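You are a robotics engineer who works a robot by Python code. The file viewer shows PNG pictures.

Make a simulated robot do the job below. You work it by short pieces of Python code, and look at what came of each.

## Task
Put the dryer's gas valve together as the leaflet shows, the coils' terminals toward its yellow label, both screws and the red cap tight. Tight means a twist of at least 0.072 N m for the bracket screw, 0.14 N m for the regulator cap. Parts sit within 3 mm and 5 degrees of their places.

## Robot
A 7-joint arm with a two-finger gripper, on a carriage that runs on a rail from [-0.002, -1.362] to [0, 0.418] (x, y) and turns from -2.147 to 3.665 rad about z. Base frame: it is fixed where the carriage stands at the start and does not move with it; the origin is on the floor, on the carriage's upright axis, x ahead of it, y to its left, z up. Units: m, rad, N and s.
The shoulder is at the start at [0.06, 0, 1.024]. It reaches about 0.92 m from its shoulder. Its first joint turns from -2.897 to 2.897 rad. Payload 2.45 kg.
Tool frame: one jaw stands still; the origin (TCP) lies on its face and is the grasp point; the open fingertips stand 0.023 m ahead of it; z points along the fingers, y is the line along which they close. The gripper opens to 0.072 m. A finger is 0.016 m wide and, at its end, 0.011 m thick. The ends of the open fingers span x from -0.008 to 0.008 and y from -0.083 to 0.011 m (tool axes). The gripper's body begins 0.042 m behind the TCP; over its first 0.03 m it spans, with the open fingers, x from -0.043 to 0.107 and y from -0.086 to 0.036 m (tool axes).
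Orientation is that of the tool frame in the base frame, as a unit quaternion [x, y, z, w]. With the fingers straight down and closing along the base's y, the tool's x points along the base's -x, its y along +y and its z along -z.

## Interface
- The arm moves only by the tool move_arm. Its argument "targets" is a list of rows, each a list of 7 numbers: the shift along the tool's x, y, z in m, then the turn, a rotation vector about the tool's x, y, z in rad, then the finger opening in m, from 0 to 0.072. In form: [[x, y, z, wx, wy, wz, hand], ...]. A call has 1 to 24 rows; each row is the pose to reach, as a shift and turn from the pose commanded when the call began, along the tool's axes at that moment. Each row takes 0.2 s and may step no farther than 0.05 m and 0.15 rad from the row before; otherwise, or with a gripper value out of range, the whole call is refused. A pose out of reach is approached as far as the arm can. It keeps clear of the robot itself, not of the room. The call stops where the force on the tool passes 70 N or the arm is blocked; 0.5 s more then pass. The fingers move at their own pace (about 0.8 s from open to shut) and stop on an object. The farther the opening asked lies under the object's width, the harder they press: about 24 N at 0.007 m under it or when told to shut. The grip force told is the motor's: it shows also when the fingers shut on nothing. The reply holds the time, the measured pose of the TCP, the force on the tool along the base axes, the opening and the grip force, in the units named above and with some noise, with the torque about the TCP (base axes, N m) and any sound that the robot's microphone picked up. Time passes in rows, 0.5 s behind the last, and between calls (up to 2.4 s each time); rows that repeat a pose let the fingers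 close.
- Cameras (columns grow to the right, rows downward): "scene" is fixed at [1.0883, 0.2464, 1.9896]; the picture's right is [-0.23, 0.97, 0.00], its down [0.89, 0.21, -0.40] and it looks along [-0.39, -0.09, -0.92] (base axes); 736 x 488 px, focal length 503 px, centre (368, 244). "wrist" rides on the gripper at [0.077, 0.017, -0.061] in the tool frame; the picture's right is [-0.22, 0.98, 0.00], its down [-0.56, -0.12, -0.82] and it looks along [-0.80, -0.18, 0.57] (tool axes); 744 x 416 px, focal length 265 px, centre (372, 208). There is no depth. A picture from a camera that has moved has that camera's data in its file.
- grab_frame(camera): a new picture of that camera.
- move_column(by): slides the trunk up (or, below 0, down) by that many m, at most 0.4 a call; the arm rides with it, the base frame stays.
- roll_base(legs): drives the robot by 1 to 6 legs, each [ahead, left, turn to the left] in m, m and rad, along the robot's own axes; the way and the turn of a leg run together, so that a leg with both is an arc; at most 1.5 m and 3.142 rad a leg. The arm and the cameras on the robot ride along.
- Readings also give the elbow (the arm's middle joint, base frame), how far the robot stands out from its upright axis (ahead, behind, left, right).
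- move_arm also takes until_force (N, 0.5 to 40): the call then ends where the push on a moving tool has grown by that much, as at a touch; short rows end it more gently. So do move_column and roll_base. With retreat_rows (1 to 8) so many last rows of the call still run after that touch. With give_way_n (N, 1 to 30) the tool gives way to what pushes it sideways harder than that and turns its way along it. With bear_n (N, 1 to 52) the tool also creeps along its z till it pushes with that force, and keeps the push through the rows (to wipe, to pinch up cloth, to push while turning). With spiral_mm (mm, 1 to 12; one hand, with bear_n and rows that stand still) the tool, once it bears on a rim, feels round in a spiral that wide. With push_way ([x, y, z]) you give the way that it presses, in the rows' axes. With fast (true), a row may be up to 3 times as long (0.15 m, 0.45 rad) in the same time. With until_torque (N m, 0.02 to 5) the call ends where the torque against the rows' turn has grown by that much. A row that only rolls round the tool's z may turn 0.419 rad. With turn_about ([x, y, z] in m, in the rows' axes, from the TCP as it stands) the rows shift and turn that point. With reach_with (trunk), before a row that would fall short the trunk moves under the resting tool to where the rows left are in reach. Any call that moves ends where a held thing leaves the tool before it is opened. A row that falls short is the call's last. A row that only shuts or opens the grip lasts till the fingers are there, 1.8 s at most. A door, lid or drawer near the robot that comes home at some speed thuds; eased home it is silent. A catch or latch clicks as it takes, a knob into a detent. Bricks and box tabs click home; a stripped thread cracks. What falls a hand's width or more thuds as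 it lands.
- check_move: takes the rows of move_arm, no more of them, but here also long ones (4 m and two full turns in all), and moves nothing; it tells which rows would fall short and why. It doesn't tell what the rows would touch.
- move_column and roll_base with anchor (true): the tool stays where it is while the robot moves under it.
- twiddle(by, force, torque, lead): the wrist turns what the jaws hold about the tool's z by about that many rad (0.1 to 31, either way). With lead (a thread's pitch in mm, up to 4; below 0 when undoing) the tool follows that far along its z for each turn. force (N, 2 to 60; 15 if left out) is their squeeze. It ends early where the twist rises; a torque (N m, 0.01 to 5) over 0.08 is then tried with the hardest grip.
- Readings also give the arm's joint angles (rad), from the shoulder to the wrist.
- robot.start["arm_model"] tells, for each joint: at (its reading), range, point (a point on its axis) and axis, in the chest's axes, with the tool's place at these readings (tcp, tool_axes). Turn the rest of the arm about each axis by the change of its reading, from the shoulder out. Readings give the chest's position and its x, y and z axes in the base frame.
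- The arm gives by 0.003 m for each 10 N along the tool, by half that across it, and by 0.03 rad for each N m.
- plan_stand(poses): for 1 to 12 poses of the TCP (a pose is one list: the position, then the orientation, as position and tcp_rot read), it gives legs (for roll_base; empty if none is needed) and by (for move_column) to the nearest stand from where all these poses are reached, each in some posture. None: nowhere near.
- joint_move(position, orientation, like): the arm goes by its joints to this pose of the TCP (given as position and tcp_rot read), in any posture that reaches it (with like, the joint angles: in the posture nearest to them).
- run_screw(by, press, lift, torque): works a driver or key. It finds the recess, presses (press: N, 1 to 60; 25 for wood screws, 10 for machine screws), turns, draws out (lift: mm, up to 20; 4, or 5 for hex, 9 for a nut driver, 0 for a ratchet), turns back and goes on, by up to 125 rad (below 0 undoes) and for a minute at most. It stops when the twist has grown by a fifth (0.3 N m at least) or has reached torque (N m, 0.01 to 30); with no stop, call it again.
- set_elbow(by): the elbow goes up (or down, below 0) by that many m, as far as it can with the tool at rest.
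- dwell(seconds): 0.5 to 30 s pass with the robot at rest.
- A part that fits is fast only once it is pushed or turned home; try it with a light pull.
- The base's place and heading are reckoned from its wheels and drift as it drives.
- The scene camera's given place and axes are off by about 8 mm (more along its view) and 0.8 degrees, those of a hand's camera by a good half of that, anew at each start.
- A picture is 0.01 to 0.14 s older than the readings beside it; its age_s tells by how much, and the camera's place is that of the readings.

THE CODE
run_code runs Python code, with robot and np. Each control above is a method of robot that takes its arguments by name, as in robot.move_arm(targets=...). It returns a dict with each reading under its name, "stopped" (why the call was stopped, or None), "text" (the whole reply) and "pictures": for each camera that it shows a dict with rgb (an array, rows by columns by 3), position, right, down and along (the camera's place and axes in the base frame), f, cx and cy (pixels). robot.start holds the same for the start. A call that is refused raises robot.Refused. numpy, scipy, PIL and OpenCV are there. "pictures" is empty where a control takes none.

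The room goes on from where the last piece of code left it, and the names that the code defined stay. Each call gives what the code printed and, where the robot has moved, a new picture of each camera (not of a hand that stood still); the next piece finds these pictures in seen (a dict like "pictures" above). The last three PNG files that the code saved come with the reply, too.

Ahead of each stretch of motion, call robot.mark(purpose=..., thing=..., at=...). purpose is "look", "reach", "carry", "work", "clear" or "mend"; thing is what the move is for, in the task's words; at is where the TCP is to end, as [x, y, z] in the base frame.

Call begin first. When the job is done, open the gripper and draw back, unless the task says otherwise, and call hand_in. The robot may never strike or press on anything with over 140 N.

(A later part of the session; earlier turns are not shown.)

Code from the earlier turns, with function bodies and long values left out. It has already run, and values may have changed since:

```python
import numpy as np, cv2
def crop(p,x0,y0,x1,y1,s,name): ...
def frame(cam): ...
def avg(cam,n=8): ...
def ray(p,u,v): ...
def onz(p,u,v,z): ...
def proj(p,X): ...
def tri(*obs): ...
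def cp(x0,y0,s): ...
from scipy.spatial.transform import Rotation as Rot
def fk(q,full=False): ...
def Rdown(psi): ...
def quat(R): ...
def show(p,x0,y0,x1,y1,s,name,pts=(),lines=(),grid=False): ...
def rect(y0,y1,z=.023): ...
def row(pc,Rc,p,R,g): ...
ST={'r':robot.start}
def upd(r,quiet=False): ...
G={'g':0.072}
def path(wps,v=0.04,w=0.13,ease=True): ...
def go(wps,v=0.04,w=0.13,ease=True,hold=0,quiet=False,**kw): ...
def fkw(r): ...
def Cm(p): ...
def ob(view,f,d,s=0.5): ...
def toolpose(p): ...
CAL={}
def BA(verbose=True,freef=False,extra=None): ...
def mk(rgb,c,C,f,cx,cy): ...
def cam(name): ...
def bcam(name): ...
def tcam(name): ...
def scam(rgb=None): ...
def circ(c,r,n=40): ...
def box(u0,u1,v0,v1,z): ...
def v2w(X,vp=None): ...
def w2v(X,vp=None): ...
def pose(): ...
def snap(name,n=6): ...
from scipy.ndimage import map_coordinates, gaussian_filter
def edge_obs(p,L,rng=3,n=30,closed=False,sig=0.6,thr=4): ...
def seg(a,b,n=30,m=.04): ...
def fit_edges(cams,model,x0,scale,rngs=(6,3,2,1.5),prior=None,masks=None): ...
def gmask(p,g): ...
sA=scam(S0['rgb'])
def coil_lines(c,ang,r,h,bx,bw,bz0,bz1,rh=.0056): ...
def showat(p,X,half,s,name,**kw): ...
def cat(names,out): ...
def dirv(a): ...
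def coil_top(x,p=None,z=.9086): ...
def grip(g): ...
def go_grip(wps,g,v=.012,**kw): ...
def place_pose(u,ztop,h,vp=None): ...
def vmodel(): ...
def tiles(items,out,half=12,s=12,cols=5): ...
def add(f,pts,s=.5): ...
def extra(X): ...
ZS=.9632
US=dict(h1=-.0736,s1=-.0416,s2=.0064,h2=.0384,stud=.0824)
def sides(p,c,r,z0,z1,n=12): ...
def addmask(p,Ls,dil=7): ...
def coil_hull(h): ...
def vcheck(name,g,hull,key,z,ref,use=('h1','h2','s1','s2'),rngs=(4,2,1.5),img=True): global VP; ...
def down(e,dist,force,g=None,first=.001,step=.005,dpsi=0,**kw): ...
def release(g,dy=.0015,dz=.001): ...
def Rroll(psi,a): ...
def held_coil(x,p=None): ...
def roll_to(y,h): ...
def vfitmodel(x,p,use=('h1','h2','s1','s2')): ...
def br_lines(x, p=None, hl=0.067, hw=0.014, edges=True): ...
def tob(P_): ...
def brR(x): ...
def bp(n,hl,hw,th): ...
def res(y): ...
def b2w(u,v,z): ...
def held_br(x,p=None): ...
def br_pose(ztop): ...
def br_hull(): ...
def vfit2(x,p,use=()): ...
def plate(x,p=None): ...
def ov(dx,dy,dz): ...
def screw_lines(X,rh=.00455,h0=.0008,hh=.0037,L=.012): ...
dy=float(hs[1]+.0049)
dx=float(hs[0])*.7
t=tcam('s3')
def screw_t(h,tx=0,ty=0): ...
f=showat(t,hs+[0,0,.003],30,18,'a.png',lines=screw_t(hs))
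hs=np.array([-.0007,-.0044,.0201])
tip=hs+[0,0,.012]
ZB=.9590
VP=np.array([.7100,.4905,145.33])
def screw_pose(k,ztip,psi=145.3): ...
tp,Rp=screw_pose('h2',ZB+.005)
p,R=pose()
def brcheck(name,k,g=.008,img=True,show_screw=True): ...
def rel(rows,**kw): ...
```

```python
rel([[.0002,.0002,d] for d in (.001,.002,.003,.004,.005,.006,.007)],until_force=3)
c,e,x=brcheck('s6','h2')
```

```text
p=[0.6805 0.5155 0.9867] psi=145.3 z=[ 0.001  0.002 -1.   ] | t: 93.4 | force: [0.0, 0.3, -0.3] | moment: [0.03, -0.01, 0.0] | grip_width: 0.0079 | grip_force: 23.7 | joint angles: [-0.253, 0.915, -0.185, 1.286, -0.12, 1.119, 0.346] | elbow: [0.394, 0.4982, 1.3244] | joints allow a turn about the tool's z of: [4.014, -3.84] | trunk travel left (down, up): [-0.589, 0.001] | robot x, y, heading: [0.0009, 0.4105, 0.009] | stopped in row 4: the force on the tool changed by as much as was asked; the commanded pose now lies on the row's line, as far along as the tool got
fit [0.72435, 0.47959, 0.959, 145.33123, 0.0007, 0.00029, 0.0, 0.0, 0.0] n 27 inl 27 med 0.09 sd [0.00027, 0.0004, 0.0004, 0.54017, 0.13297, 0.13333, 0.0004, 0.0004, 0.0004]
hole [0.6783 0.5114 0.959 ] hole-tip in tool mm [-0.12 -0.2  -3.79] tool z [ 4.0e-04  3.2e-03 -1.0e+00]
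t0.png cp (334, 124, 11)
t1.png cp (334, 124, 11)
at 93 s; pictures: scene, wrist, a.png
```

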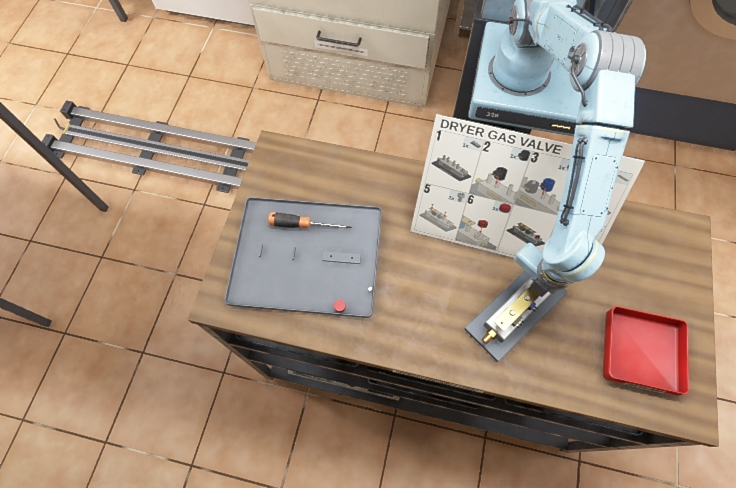

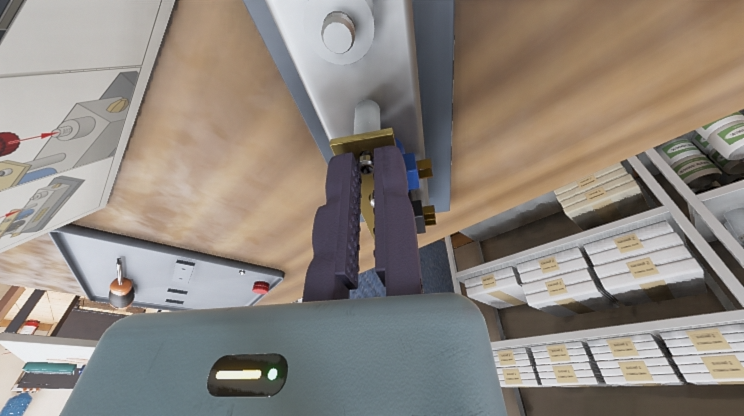

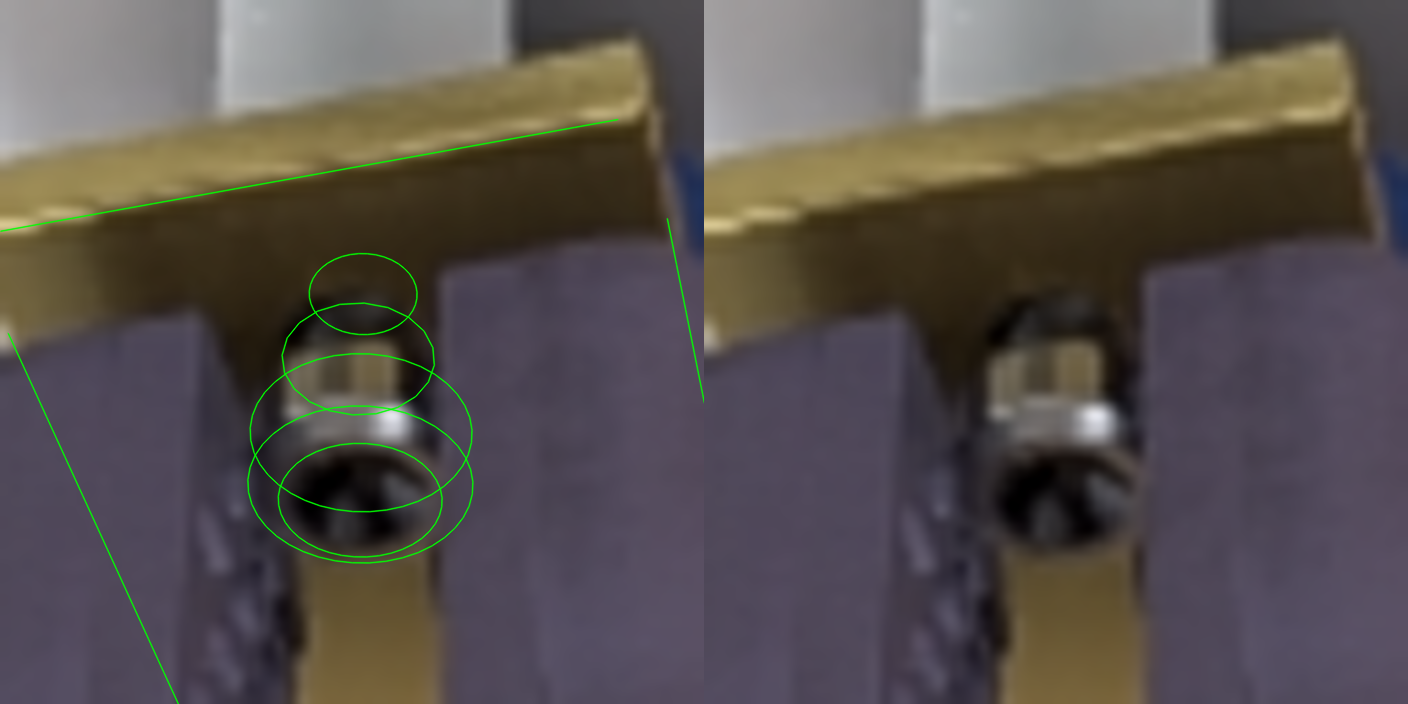

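```python
p,R=pose()
robot.mark(purpose='work',thing='bracket screw',at=(p-[0,0,.004]).round(4).tolist())
rel([[0,0,.0005]])
r=upd(robot.twiddle(by=6.3,force=15,lead=0.8))
print(r['text'])
c=snap('s7'); H2=np.array([.6785,.5117,ZB])
showat(c,H2+[0,0,.005],32,14,'a.png')
```

```text
p=[0.6805 0.5155 0.9867] psi=145.3 z=[ 0.001  0.002 -1.   ] | t: 93.6 | force: [0.3, 0.3, 0.1] | moment: [0.03, -0.01, -0.03] | grip_width: 0.0079 | grip_force: 23.6 | joint angles: [-0.253, 0.915, -0.185, 1.286, -0.12, 1.119, 0.346] | elbow: [0.394, 0.4982, 1.3244] | joints allow a turn about the tool's z of: [4.014, -3.84] | trunk travel left (down, up): [-0.589, 0.001] | robot x, y, heading: [0.0009, 0.4105, 0.009]
p=[0.6737 0.5139 0.9886] psi=299.3 z=[ 0.009  0.004 -1.   ] | t: 99.8 | force: [-5.3, 0.1, -10.3] | moment: [-0.04, 0.14, -0.01] | grip_width: 0.0079 | grip_force: 23.1 | joint angles: [-0.738, 1.408, -1.511, 1.326, 0.806, 1.88, 3.026] | elbow: [0.38, 0.6567, 1.1696] | the forearm leant on something, up to 72 N | trunk travel left (down, up): [-0.59, 0.0] | robot x, y, heading: [0.0009, 0.4105, 0.009] | hardest press of base, trunk or arm so far: 70 N | stops so far: 1 | stopped: the arm was blocked (forearm on something outside); the commanded pose is now the measured one | fingers rolled: 3.351 | strokes: 2
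t: 99.8
position: [0.6737, 0.5139, 0.9886]
tcp_rot: [0.863, -0.505, 0.003, -0.004]
force: [-5.3, 0.1, -10.3]
moment: [-0.04, 0.14, -0.01]
grip_width: 0.0079
grip_force: 23.1
joint angles: [-0.738, 1.408, -1.511, 1.326, 0.806, 1.88, 3.026]
elbow: [0.38, 0.6567, 1.1696]
the forearm leant on something, up to 72 N
trunk travel left (down, up): [-0.59, 0.0]
robot x, y, heading: [0.0009, 0.4105, 0.009]
stands out: [0.753, 0.228, 0.318, 1.985]
chest position: [-0.001, 0.4109, 1.1063]
chest axes: [[0.9999, 0.0106, 0.0011], [-0.0106, 0.9999, 0.0007], [-0.0011, -0.0007, 1.0]]
hardest press of base, trunk or arm so far: 70 N
stops so far: 1
stopped: the arm was blocked (forearm on something outside); the commanded pose is now the measured one
fingers rolled: 3.351
strokes: 2
a.png cp (333, 120, 14)
at 100 s; hardest press of base, trunk or arm so far: 70 N; pictures: scene, wrist, a.png
```

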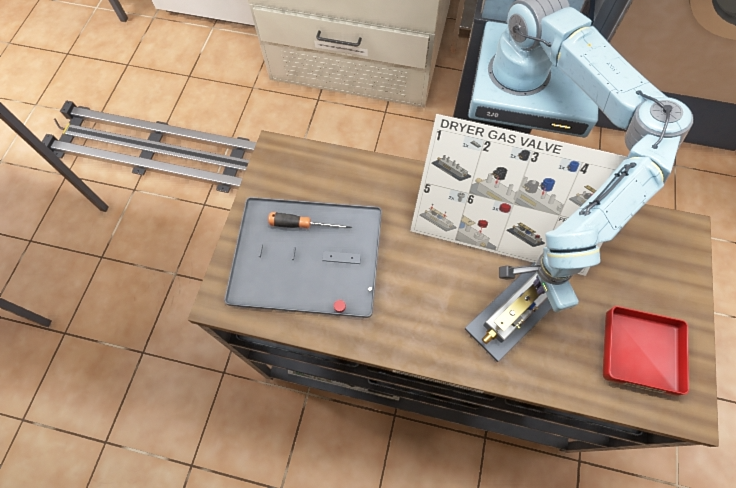

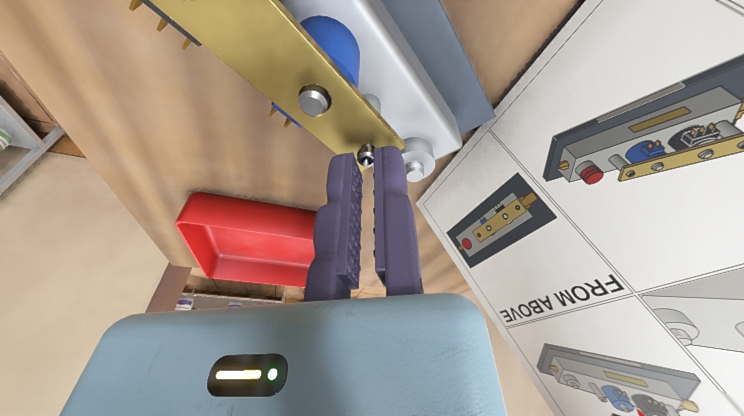

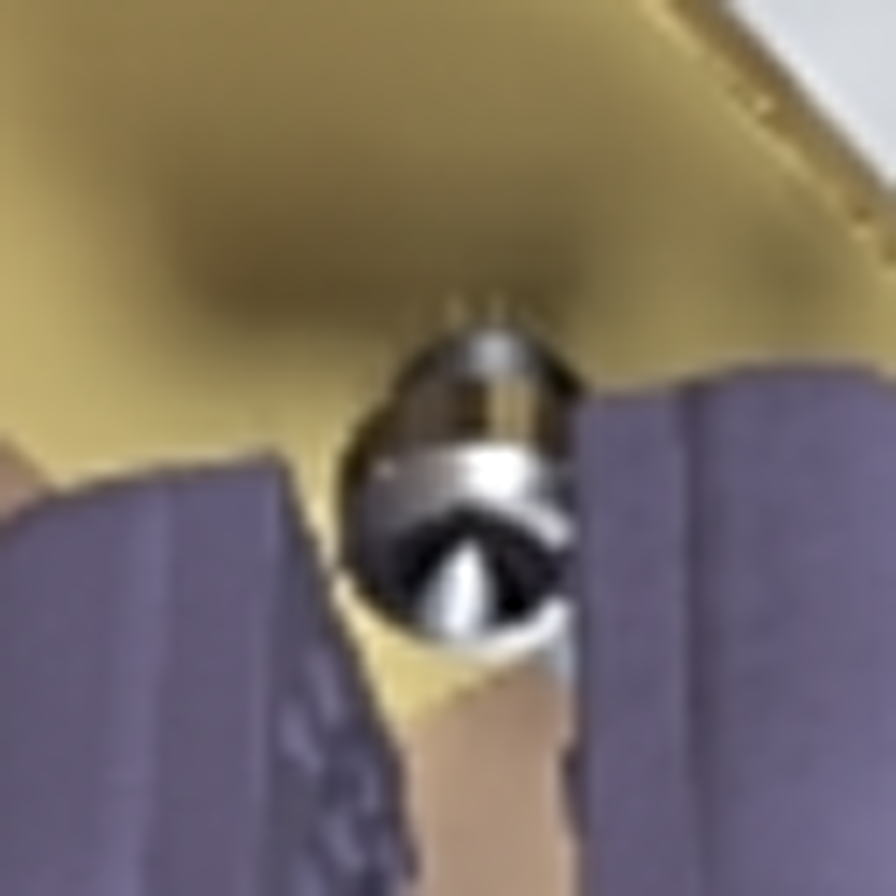

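```python
robot.mark(purpose='mend',thing='bracket screw',at=[0.683,0.519,0.987])
g=.017; G['g']=g
rows=[[0,0,0,0,0,0,g],[0,.004,0,0,0,-.12,g]]
ax=np.array([0,-.0045,0]); off=np.array([0,.0085,0])
for a in np.linspace(-.4,-3.6,10):
    q=ax+Rot.from_euler('z',a).apply(off); rows.append([q[0],q[1],0,0,0,a,g])
rows=[[float(v) for v in r] for r in rows]
print(robot.check_move(targets=rows)['text'])
try:
    upd(robot.move_arm(targets=rows))
except robot.Refused as ex:
    print('refused',ex)
    upd(robot.move_arm(targets=rows[:2]))
    upd(robot.move_arm(targets=[[0,0,0,0,0,float(a),g] for a in np.linspace(-.145,-3.48,24)],turn_about=[0,-.0085,0]))
c=snap('s8'); showat(c,H2+[0,0,.005],32,14,'a.png')
sB=scam(); fit_edges([sB],plate,VP,[.001,.001,1])
show(sB,400,105,655,370,4,'b.png',pts=[CAL['X']['ltl'],CAL['X']['lbl'],onz(sA,585.5,275.5,.886),onz(sA,644.6,160.3,1.143)])
```

```text
every row is in reach
refused row 3 steps farther than a row can; nothing moved
p=[0.6708 0.511  0.993 ] psi=306.1 z=[ 0.017  0.003 -1.   ] | t: 101.3 | force: [0.7, 0.2, 0.2] | moment: [-0.02, -0.02, 0.0] | grip_width: 0.0166 | grip_force: 0.1 | joint angles: [-0.742, 1.386, -1.489, 1.344, 0.799, 1.845, 2.918] | elbow: [0.3749, 0.656, 1.1782] | joints allow a turn about the tool's z of: [0.698, -6.283] | the forearm leant on something, up to 63 N | trunk travel left (down, up): [-0.59, 0.0] | robot x, y, heading: [0.0009, 0.4104, 0.009] | hardest press of base, trunk or arm so far: 70 N | stops so far: 1
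p=[0.683  0.5247 0.9912] psi=145.7 z=[ 0.01  -0.001 -1.   ] | t: 106.5 | force: [-0.8, 0.4, -0.2] | moment: [-0.01, 0.0, -0.02] | grip_width: 0.0166 | grip_force: 0.0 | joint angles: [-0.496, 0.995, -0.644, 1.279, 0.276, 1.237, 0.044] | elbow: [0.3831, 0.5662, 1.302] | joints allow a turn about the tool's z of: [4.014, -3.84] | the forearm leant on something, up to 31 N | trunk travel left (down, up): [-0.59, 0.0] | robot x, y, heading: [0.0009, 0.4105, 0.009] | hardest press of base, trunk or arm so far: 70 N | stops so far: 1
a.png cp (318, 136, 14)
fit [0.70965, 0.49146, 145.60201] n 216 inl 162 med 0.29 sd [0.00016, 0.00015, 0.1067]
at 106 s; hardest press of base, trunk or arm so far: 70 N; pictures: scene, wrist, a.png, b.png
```

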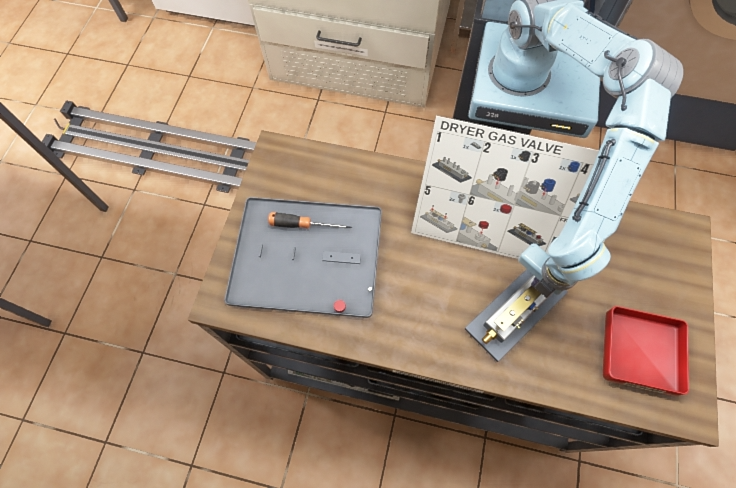

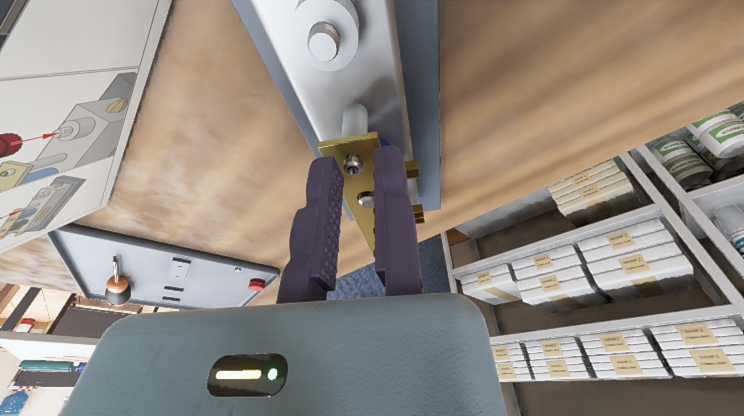

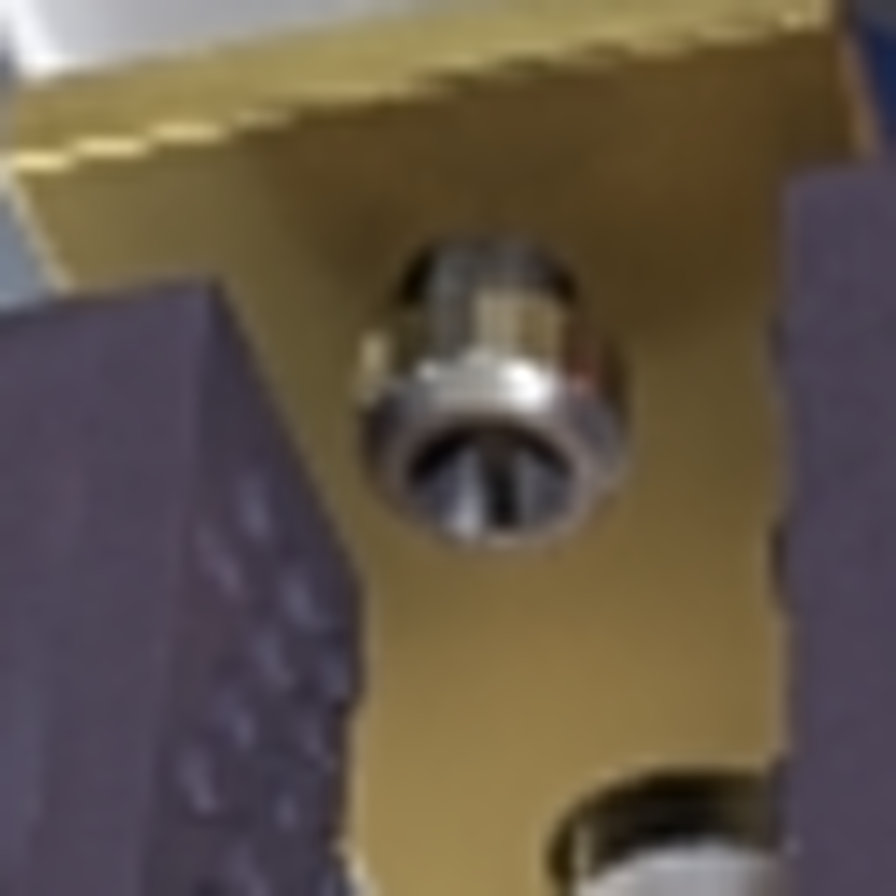

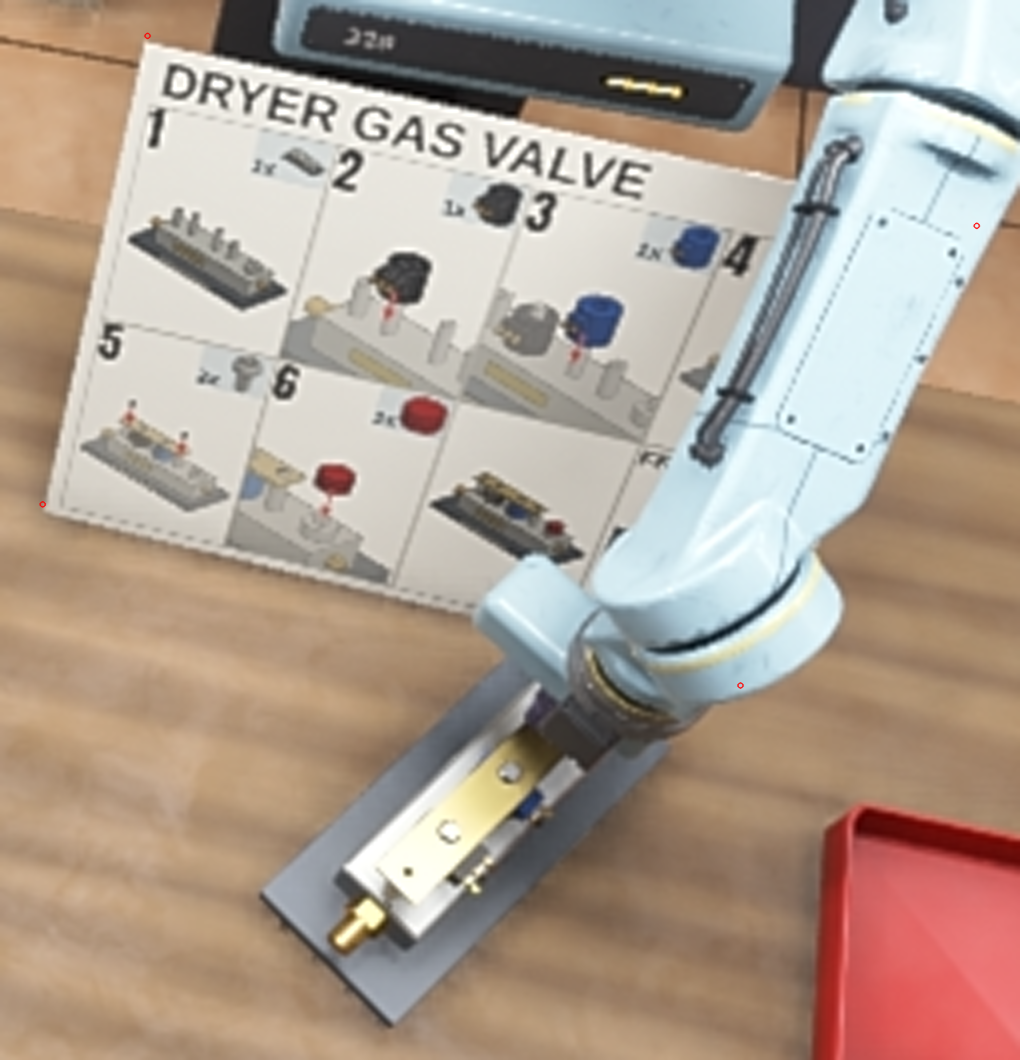

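```python
def brfit(c,g,k):
    gmask(c,g); addmask(c,[(circ(v2w([US[k],0,z]),.0055)-c['tp'])@c['tR'] for z in (ZB,ZB+.01)])
    x0=np.r_[v2w([US['mid'],0,ZB]),VP[2],0,0]
    def m(x,p):
        L=br_lines(x,hl=.0662,hw=.0141)[2:]
        return L+[circ(brR(x).apply([s*.024+x[6],x[7+(s>0)],ZS-ZB])+x[:3],.0035,24) for s in(-1,1)]
    x=fit_edges([c],m,np.r_[x0,0,0,0],[.001]*3+[1]*3+[.001]*3,rngs=(5,3,2,1.5),prior=[.01,.01,.0003,.3,.1,.1,.0003,.0003,.0003])
    h=brR(x).apply([.056 if k=='h2' else -.056,0,0])+x[:3]
    print('hole',h.round(4),'in tool mm',(c['tR'].T@(h-c['tp'])*1e3).round(2)); return h,m(x,c)
h,L=brfit(c,.017,'h2')
f=cp(318,136,14); o,d=ray(c,*f(494,468)); s_=((h-o)[:2]@d[:2])/(d[:2]@d[:2]); top=o+s_*d; print('head top',top,top[2]-h[2])
Rn=Rdown(285); tgt=np.r_[h[:2],top[2]]-Rn@[0,-.0078,.0203]
robot.mark(purpose='work',thing='bracket screw',at=(tgt-[0,0,.004]).round(4).tolist())
p,R=pose(); wps=[]
for a in np.linspace(0,1,9)[1:]:
    Ra=Rdown(145.7+(285-145.7)*a); wps.append((np.r_[h[:2],top[2]]-Ra@[0,-.0078-.003*(1-a)**2,.0203+.004*(1-a**3)],Ra,.017))
go(wps,w=.148,ease=False)
c=snap('s9'); h,L=brfit(c,.017,'h2'); showat(c,h+[0,0,.005],45,10,'a.png',lines=L+screw_lines(np.r_[h[:2],top[2]]))
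```

```text
fit [0.72486, 0.48225, 0.95908, 145.3017, 0.02301, 0.01896, -0.00018, 0.0, 0.00085] n 59 inl 54 med 0.14 sd [0.00025, 0.00039, 0.00043, 0.22225, 0.14293, 0.13904, 0.0003, 0.0004, 0.00022]
hole [0.6788 0.5141 0.9591] in tool mm [ -3.01 -10.96  30.55]
head top [0.67845023 0.51384252 0.96592061] 0.006855601428788272
p=[0.671  0.5107 0.9849] psi=285.2 z=[-0.003 -0.    -1.   ] | t: 110.3 | force: [-0.3, 0.0, 0.1] | moment: [-0.04, -0.01, -0.04] | grip_width: 0.0166 | grip_force: 0.1 | joint angles: [-0.148, 0.89, 0.003, 1.337, -0.293, 1.075, -1.963] | elbow: [0.3971, 0.4654, 1.3331] | joints allow a turn about the tool's z of: [6.283, -1.396] | trunk travel left (down, up): [-0.59, 0.0] | robot x, y, heading: [0.0009, 0.4105, 0.009] | hardest press of base, trunk or arm so far: 70 N | stops so far: 1
fit [0.72433, 0.48127, 0.95878, 145.16462, 0.06192, 0.02501, 0.0, -5e-05, -0.0003] n 100 inl 86 med 0.13 sd [0.00036, 0.00025, 0.00019, 0.12498, 0.17202, 0.13696, 0.0004, 0.00018, 0.00016]
hole [0.6784 0.5133 0.9588] in tool mm [ 0.25 -8.92 26.1 ]
a.png cp (311, 123, 10)
at 110 s; hardest press of base, trunk or arm so far: 70 N; pictures: scene, wrist, a.png
```

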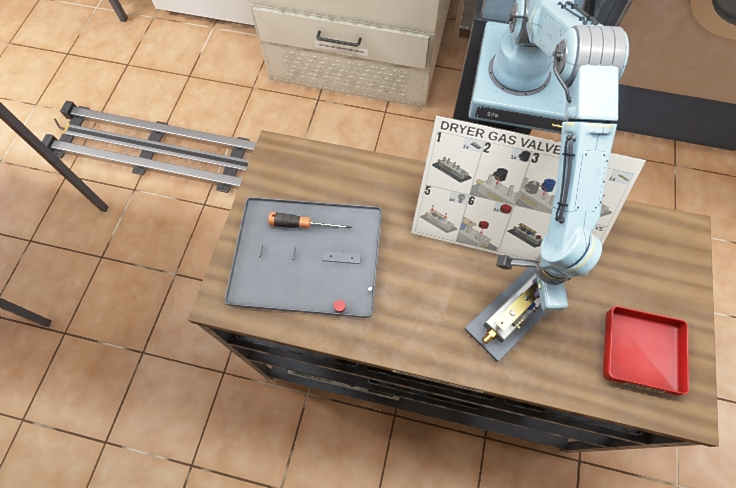

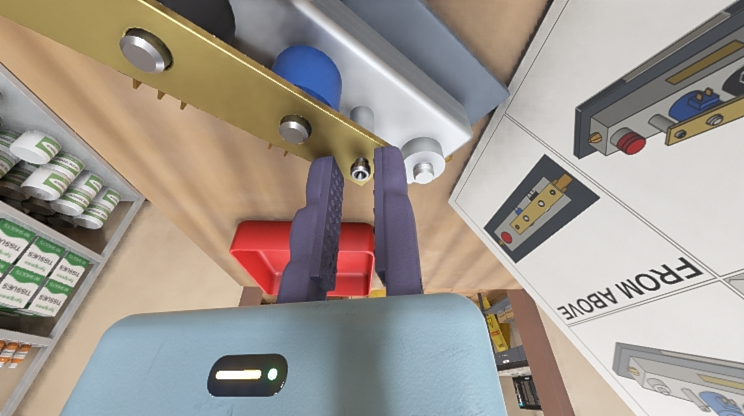

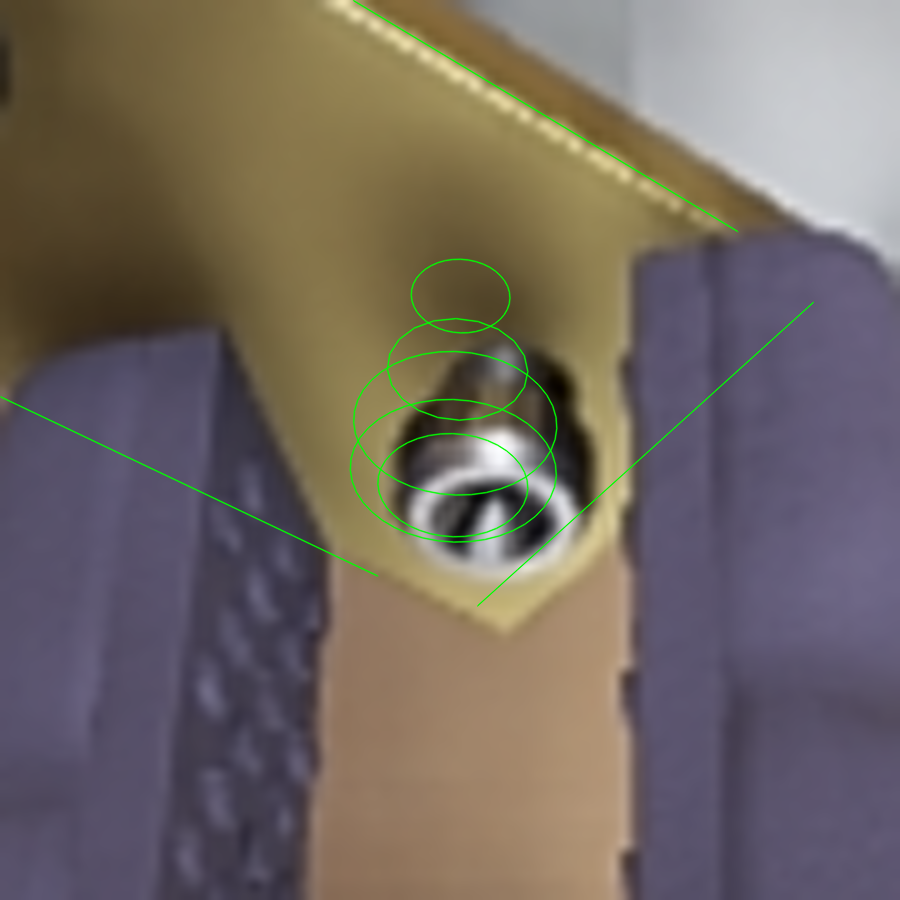

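```python
t=tcam('s9'); hs_=onz(t,*cp(311,123,10)(494,524),.0183); print(hs_)
def twist(r,ax):
    p,R=np.array(r['position']),Rot.from_quat(r['tcp_rot']).as_matrix(); F=np.array(r.get('mean force',r['force'])); M=np.array(r['moment'])
    return (M-np.cross(R@np.array(ax),F))[2], R.T@F
def brief(r,ax):
    m,F=twist(r,ax); R=Rot.from_quat(r['tcp_rot']).as_matrix()
    ex=[l for l in r['text'].split('\n') if not l.startswith(('t:','position','tcp_rot','force','mean force','moment','grip_','joint','elbow','trunk','robot x','stands','chest','hardest','stops so'))]
    print(f"t={r['t']} z={r['position'][2]} psi={np.degrees(np.arctan2(R[1,0],R[0,0]))%360:.1f} twist={m:.3f} Ftool={F.round(1)} g={r['grip_width']},{r['grip_force']} q3={r['joint angles'][2]} elbow={r['elbow'][2]}",ex)
    return m,F
def mv(rows,**kw):
    r=robot.move_arm(targets=[[float(v) for v in r_] for r_ in rows],**kw); G['g']=float(rows[-1][6]); return upd(r,True)
AX=[0,-.0042,.022]
r=mv([[hs_[0],hs_[1]+.0044,-.0012,0,0,0,.0135],[hs_[0],hs_[1]+.0044,-.0012,0,0,0,0]]); brief(r,AX)
def turn(ang,n,ax,lead=.0008,tq=.08,dz=0,lat=(0,0),hold=2):
    rows=[[lat[0]*min(1,a*n/2),lat[1]*min(1,a*n/2),lead*ang*a/2/np.pi+dz*a,0,0,ang*a,G['g']] for a in np.arange(1,n+1)/n]; rows+=[rows[-1]]*hold
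    return mv(rows,turn_about=[float(a) for a in ax],until_torque=tq)
try:
    r=turn(3.2,8,AX)
except robot.Refused as ex:
    print('refused',ex); r=None
if r: brief(r,AX); c=snap('s10'); showat(tcam('s10'),[0,-.0045,.022],36,12,'a.png')
```

```text
[-0.00188401 -0.00754983  0.0183    ]
t=110.9 z=0.9868 psi=285.0 twist=-0.009 Ftool=[ 2.8  2.3 -0.7] g=0.008,24.0 q3=0.003 elbow=1.3307 []
t=113.5 z=0.9857 psi=101.1 twist=0.016 Ftool=[-3.3 -3.4 -0.5] g=0.008,23.8 q3=-0.841 elbow=1.2777 []
a.png cp (330, 129, 12)
at 114 s; hardest press of base, trunk or arm so far: 70 N; pictures: scene, wrist, a.png
```

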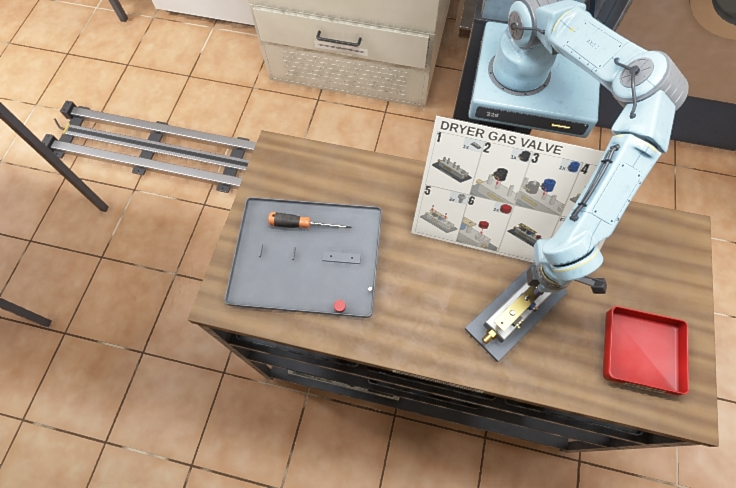

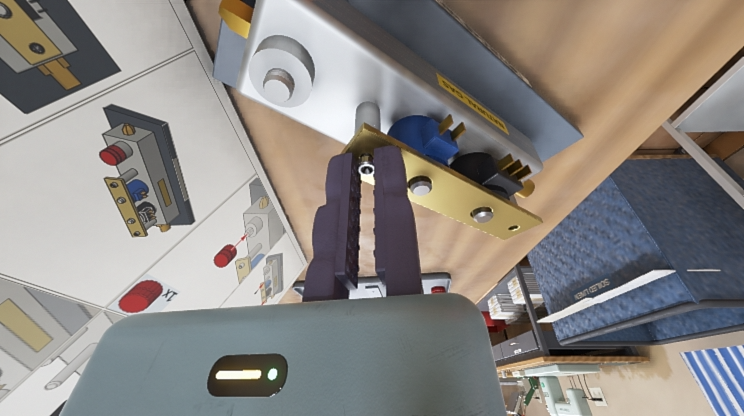

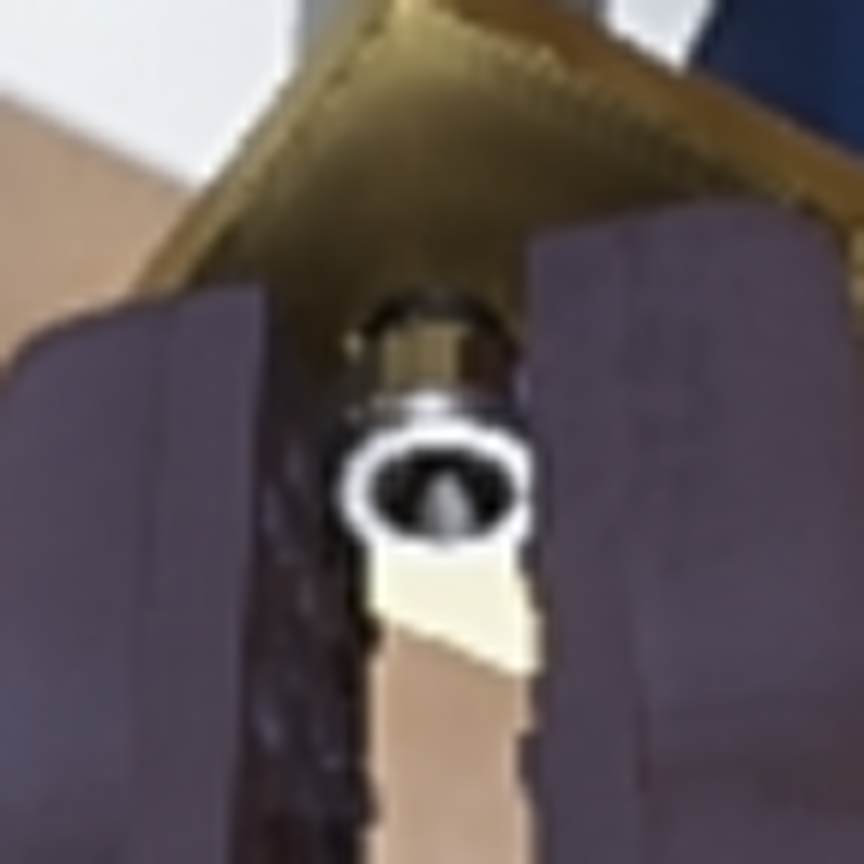

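```python
def back(ang,n,ax,corr,gopen,gmid,gshut,out=.0033):
    c_=np.array(corr,float); tb_=np.array(ax)-[0,out,0]; s0=c_+[0,out,0]; s1=s0+Rot.from_euler('z',-ang).apply([0,-out,0])
    rows=[[*c_,0,0,0,gopen],[*s0,0,0,0,gopen]]+[[*s0,0,0,-ang*a,gopen] for a in np.arange(1,n+1)/n]+[[*s0,0,0,-ang,gopen],[*s1,0,0,-ang,gmid],[*s1,0,0,-ang,gshut]]
    return mv(rows,turn_about=[float(a) for a in tb_])
def corr_of(r,ax,kz=.00015):
    m,F=twist(r,ax); return np.clip([F[0]*.00011,F[1]*.00011,F[2]*kz],-.001,.001)
NS=[10]
def strokes(k,ang=3.2,n=8,ax=AX,zmin=1.24,lead=.0008,tq=.08,gs=(.016,.013,0),out=.0033,up=0):
    ims=[]
    for i in range(k):
        r=back(ang,n,ax,corr_of(ST['r'],ax)-[0,0,up],*gs,out=out); m,F=brief(r,ax)
        if r['stopped'] or abs(F).max()>9 or r['grip_width']<.006: print('HALT'); break
        r=turn(ang,n,ax,lead=lead,tq=tq,lat=(0,0)); m,F=brief(r,ax)
        NS[0]+=1; nm=f's{NS[0]}'; snap(nm,4); show(tcam(nm),336,135,396,195,7,f't{i}.png'); ims.append(f't{i}.png')
        if r['stopped'] or abs(F).max()>9 or r['elbow'][2]<zmin: print('HALT'); break
    if ims: cat(ims,'a.png')
strokes(3)
```

```text
Traceback (most recent call last):
  File "code63", line 18, in <module>
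    strokes(3)
    ~~~~~~~^^^
  File "code63", line 12, in strokes
    r=back(ang,n,ax,corr_of(ST['r'],ax)-[0,0,up],*gs,out=out); m,F=brief(r,ax)
  File "code63", line 5, in back
    return mv(rows,turn_about=[float(a) for a in tb_])
  File "code62", line 12, in mv
    r=robot.move_arm(targets=[[float(v) for v in r_] for r_ in rows],**kw); G['g']=float(rows[-1][6]); return upd(r,True)
Refused: row 3 steps farther than a row can; nothing moved
at 114 s; hardest press of base, trunk or arm so far: 70 N; pictures: scene, wrist
```

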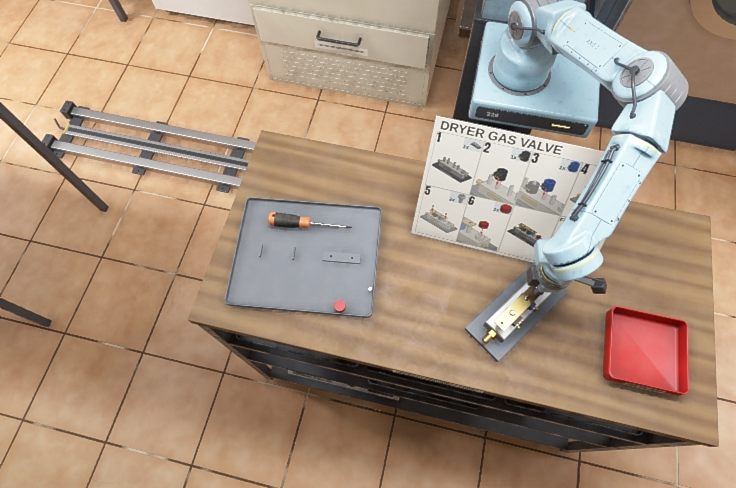

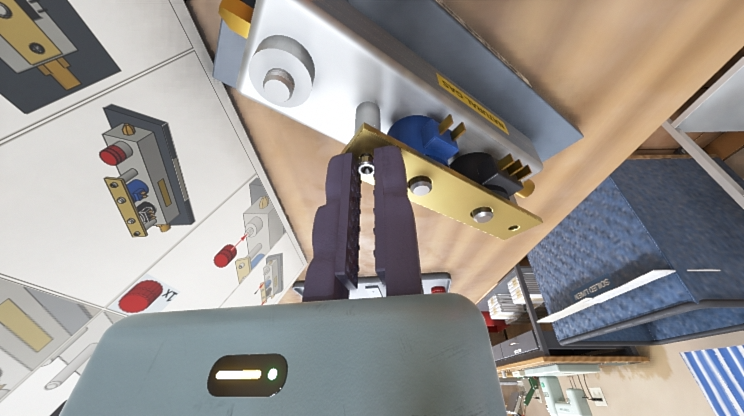

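```python
def nrows(ang,rad): return int(np.ceil(abs(ang)/min(.41,max(.149,.00194/rad))))
def strokes(k,ang=3.2,ax=AX,zmin=1.24,lead=.0008,tq=.08,gs=(.016,.013,0),out=.003,up=0,win=(336,135,396,195,7),wmin=.006):
    ims=[]
    for i in range(k):
        r=back(ang,nrows(ang,np.hypot(ax[0],ax[1]-out)),ax,corr_of(ST['r'],ax)-[0,0,up],*gs,out=out); m,F=brief(r,ax)
        if r['stopped'] or abs(F).max()>9 or r['grip_width']<wmin: print('HALT'); break
        r=turn(ang,nrows(ang,np.hypot(*ax[:2])),ax,lead=lead,tq=tq,lat=(0,0)); m,F=brief(r,ax)
        NS[0]+=1; nm=f's{NS[0]}'; snap(nm,4); show(tcam(nm),*win,f't{i}.png'); ims.append(f't{i}.png')
        if r['stopped'] or abs(F).max()>9 or r['elbow'][2]<zmin: print('HALT'); break
    if ims: cat(ims,'a.png')
strokes(3)
```

```text
t=117.8 z=0.9864 psi=285.1 twist=0.012 Ftool=[ 0.6  2.9 -0.1] g=0.008,24.1 q3=0.017 elbow=1.3304 []
t=120.0 z=0.9873 psi=101.2 twist=0.007 Ftool=[-3.1 -3.7 -0.9] g=0.008,24.1 q3=-0.85 elbow=1.2805 []
t=124.3 z=0.9875 psi=285.1 twist=-0.010 Ftool=[ 0.  -2.5 -0.4] g=0.0074,23.9 q3=0.01 elbow=1.3311 []
t=126.4 z=0.9881 psi=101.1 twist=0.006 Ftool=[-0.9  0.6 -1.9] g=0.0074,24.3 q3=-0.834 elbow=1.2812 []
t=130.4 z=0.9863 psi=285.0 twist=0.012 Ftool=[ 0.5 -0.5 -0.3] g=0.0083,23.8 q3=-0.01 elbow=1.3293 []
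t=132.5 z=0.9867 psi=101.3 twist=0.024 Ftool=[-1.4 -3.4 -0.5] g=0.0083,23.7 q3=-0.838 elbow=1.2779 []
at 133 s; hardest press of base, trunk or arm so far: 70 N; pictures: scene, wrist, a.png
```

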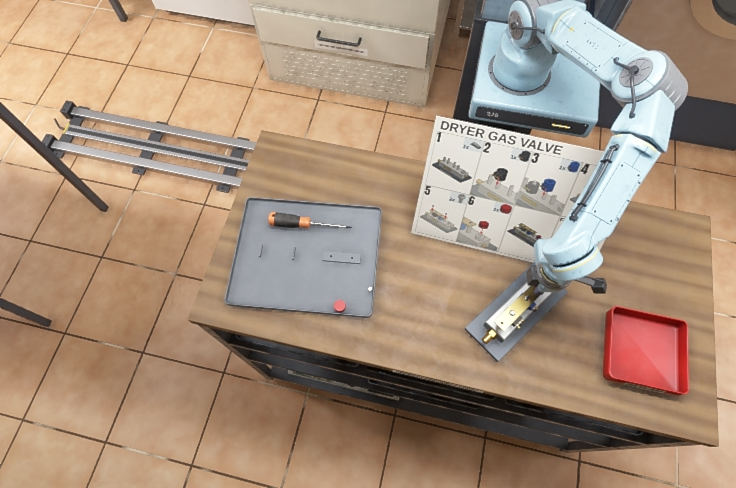

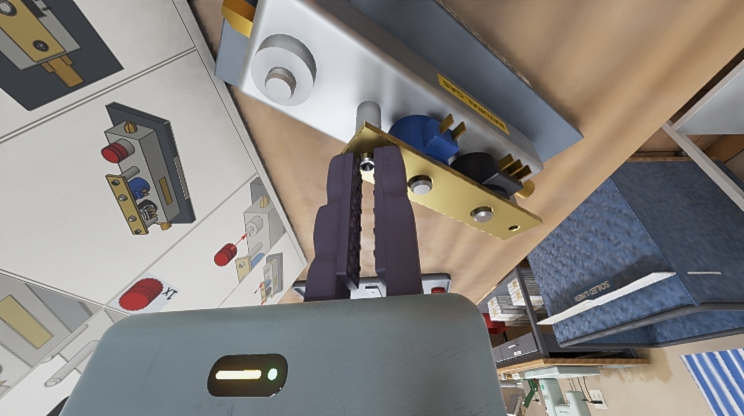

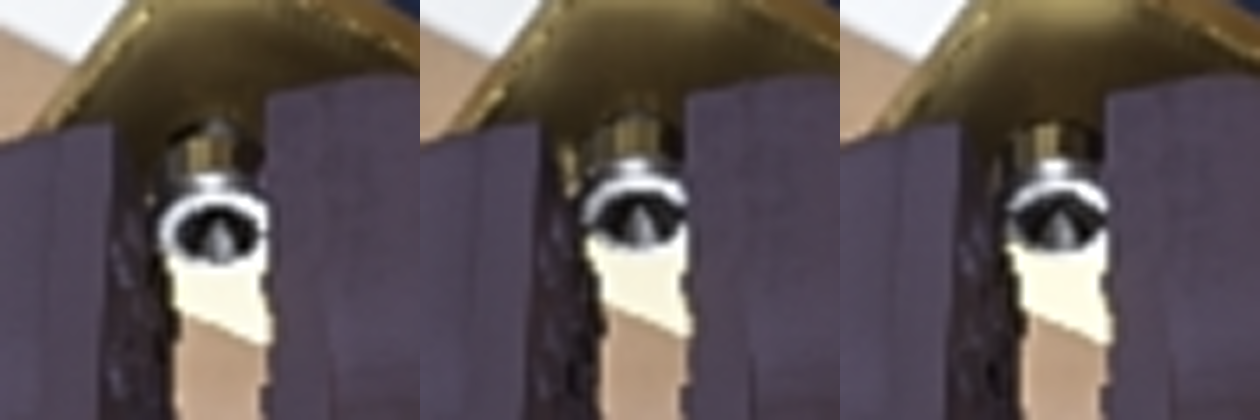

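```python
def corr_of(r,ax,kz=0):
    m,F=twist(r,ax); return np.clip([F[0]*.00008,F[1]*.00008,F[2]*kz],-.001,.001)
strokes(1,up=-.0011)
strokes(2)
```

```text
t=136.6 z=0.9845 psi=285.1 twist=0.019 Ftool=[-0.2 -2.6  0.6] g=0.0082,24.1 q3=0.009 elbow=1.329 []
t=138.9 z=0.9851 psi=101.3 twist=-0.035 Ftool=[ 1.2 -0.7 -0.1] g=0.0078,23.8 q3=-0.831 elbow=1.2816 []
t=143.1 z=0.9846 psi=284.8 twist=-0.002 Ftool=[-0.4 -1.5 -1.4] g=0.0079,24.0 q3=-0.003 elbow=1.3322 []
t=145.6 z=0.9849 psi=101.2 twist=0.040 Ftool=[-4.6  3.1 -0.2] g=0.0079,23.9 q3=-0.855 elbow=1.2769 []
t=150.3 z=0.9848 psi=285.1 twist=0.002 Ftool=[ 0.4 -1.5 -0.1] g=0.0079,24.1 q3=-0.005 elbow=1.3328 []
t=152.4 z=0.9838 psi=101.1 twist=0.032 Ftool=[-1.9 -2.5 -1. ] g=0.0079,23.4 q3=-0.836 elbow=1.2807 []
at 152 s; hardest press of base, trunk or arm so far: 70 N; pictures: scene, wrist, a.png
```

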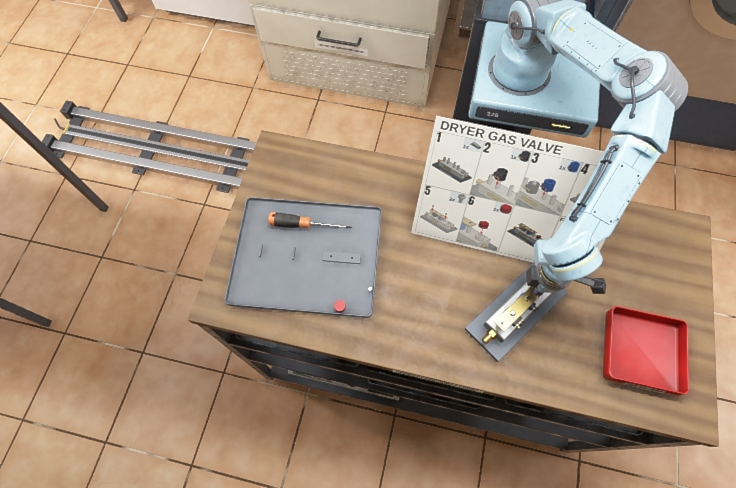

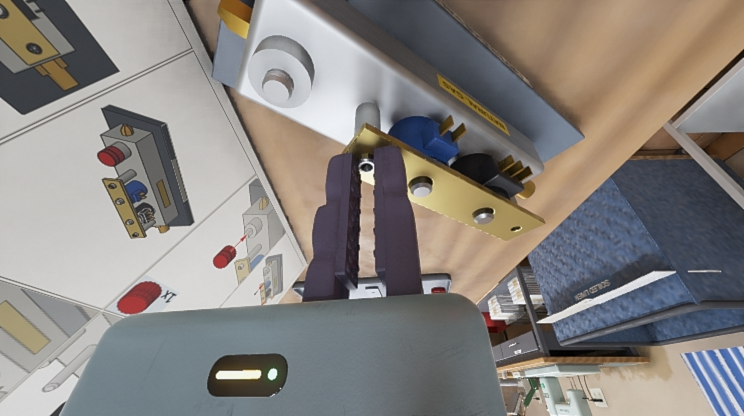

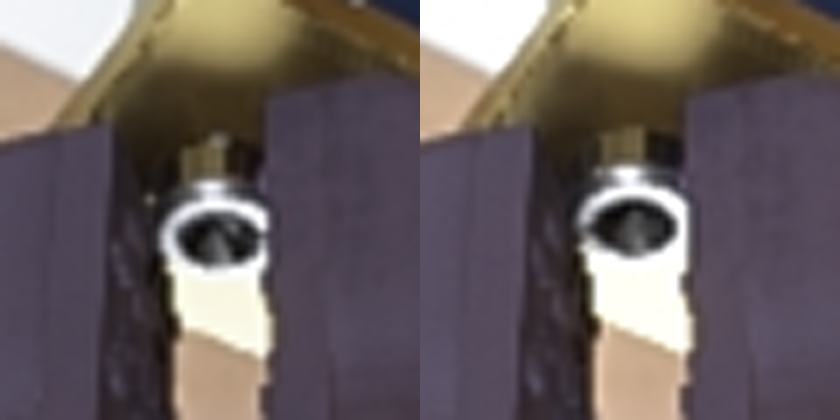

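```python
def head_height(nm,k,g=.008,guess=None):
    c=cam(nm); h,L=brfit(c,g,k)
    best=None; im=c['rgb'].astype(float).mean(2); im=gaussian_filter(im,.5); t=np.linspace(0,2*np.pi,24,endpoint=False); R=c['tR']
    for dz in np.arange(.002,.010,.0001):
        for dy in np.arange(-.0012,.0013,.0002):
            C=h+[0,0,dz]+dy*R[:,1]; f_=lambda r_:map_coordinates(im,proj(c,circ(C,r_,24)).T[::-1],order=1).mean()
            s_=f_(.0032)-f_(.0019)
            if best is None or s_>best[0]: best=(s_,dz,dy)
    print(nm,'head top over bracket',np.round(best,4)); return best[1]
import io,contextlib
for i in range(10,NS[0]+1):
    with contextlib.redirect_stdout(io.StringIO()) as o: head_height(f's{i}','h2')
    print(o.getvalue().split('\n',1)[1].replace('\n',' '))
```

```text
hole [0.6775 0.5129 0.9586] in tool mm [-0.56 -4.6  26.76] s10 head top over bracket [1.460699e+02 7.200000e-03 2.000000e-04] 
hole [0.6768 0.5117 0.959 ] in tool mm [-1.25 -4.43 27.83] s11 head top over bracket [1.452005e+02 6.600000e-03 0.000000e+00] 
hole [0.6795 0.5087 0.9575] in tool mm [-4.94 -2.56 30.51] s12 head top over bracket [2.58331e+01 5.60000e-03 8.00000e-04] 
hole [0.6775 0.5125 0.959 ] in tool mm [-1.02 -4.09 27.66] s13 head top over bracket [1.104841e+02 5.800000e-03 0.000000e+00] 
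hole [0.677  0.5119 0.959 ] in tool mm [-1.74 -4.42 25.2 ] s14 head top over bracket [1.384544e+02 5.200000e-03 0.000000e+00] 
hole [0.678 0.513 0.959] in tool mm [-0.87 -3.74 25.77] s15 head top over bracket [ 1.35774e+02  5.50000e-03 -4.00000e-04] 
hole [0.6781 0.5139 0.9591] in tool mm [ 1.04 -3.69 24.79] s16 head top over bracket [ 1.567408e+02  5.200000e-03 -4.000000e-04]
at 152 s; hardest press of base, trunk or arm so far: 70 N; pictures: none, as the robot has not moved
```

```python
def strokes(k,ang=3.2,ax=AX,zmin=1.24,lead=.0008,tq=.08,gs=(.016,.013,0),out=.003,up=0,win=(336,135,396,195,7),wmin=.006,n=None):
    ims=[]
    for i in range(k):
        r=back(ang,nrows(ang,np.hypot(ax[0],ax[1]-out)),ax,corr_of(ST['r'],ax)-[0,0,up],*gs,out=out); m,F=brief(r,ax)
        if r['stopped'] or abs(F).max()>9 or r['grip_width']<wmin: print('HALT'); break
        r=turn(ang,n or nrows(ang,np.hypot(*ax[:2])),ax,lead=lead,tq=tq,lat=(0,0)); m,F=brief(r,ax)
        NS[0]+=1; nm=f's{NS[0]}'; snap(nm,4); show(tcam(nm),*win,f't{i}.png'); ims.append(f't{i}.png')
        if r['stopped'] or abs(F).max()>9 or r['elbow'][2]<zmin or m>tq: print('HALT'); break
    if ims: cat(ims,'a.png')
strokes(3,n=16,tq=.07)
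```

```text
t=156.4 z=0.9842 psi=285.0 twist=-0.007 Ftool=[-1.9 -3.2  0.3] g=0.0079,23.6 q3=0.003 elbow=1.333 []
t=160.6 z=0.984 psi=101.6 twist=-0.027 Ftool=[ 0.8 -0.  -0.5] g=0.0079,23.9 q3=-0.834 elbow=1.2781 []
t=164.9 z=0.9835 psi=285.0 twist=0.029 Ftool=[-0.2 -1.8 -2. ] g=0.0079,24.1 q3=0.0 elbow=1.3322 []
t=169.0 z=0.9842 psi=138.5 twist=-0.020 Ftool=[-0.1  0.2 -0.3] g=0.0079,24.1 q3=-0.661 elbow=1.2979 ['stopped in row 15: the torque grew by the amount asked; the commanded pose is now the measured one']
HALT
at 169 s; hardest press of base, trunk or arm so far: 70 N; pictures: scene, wrist, a.png
```

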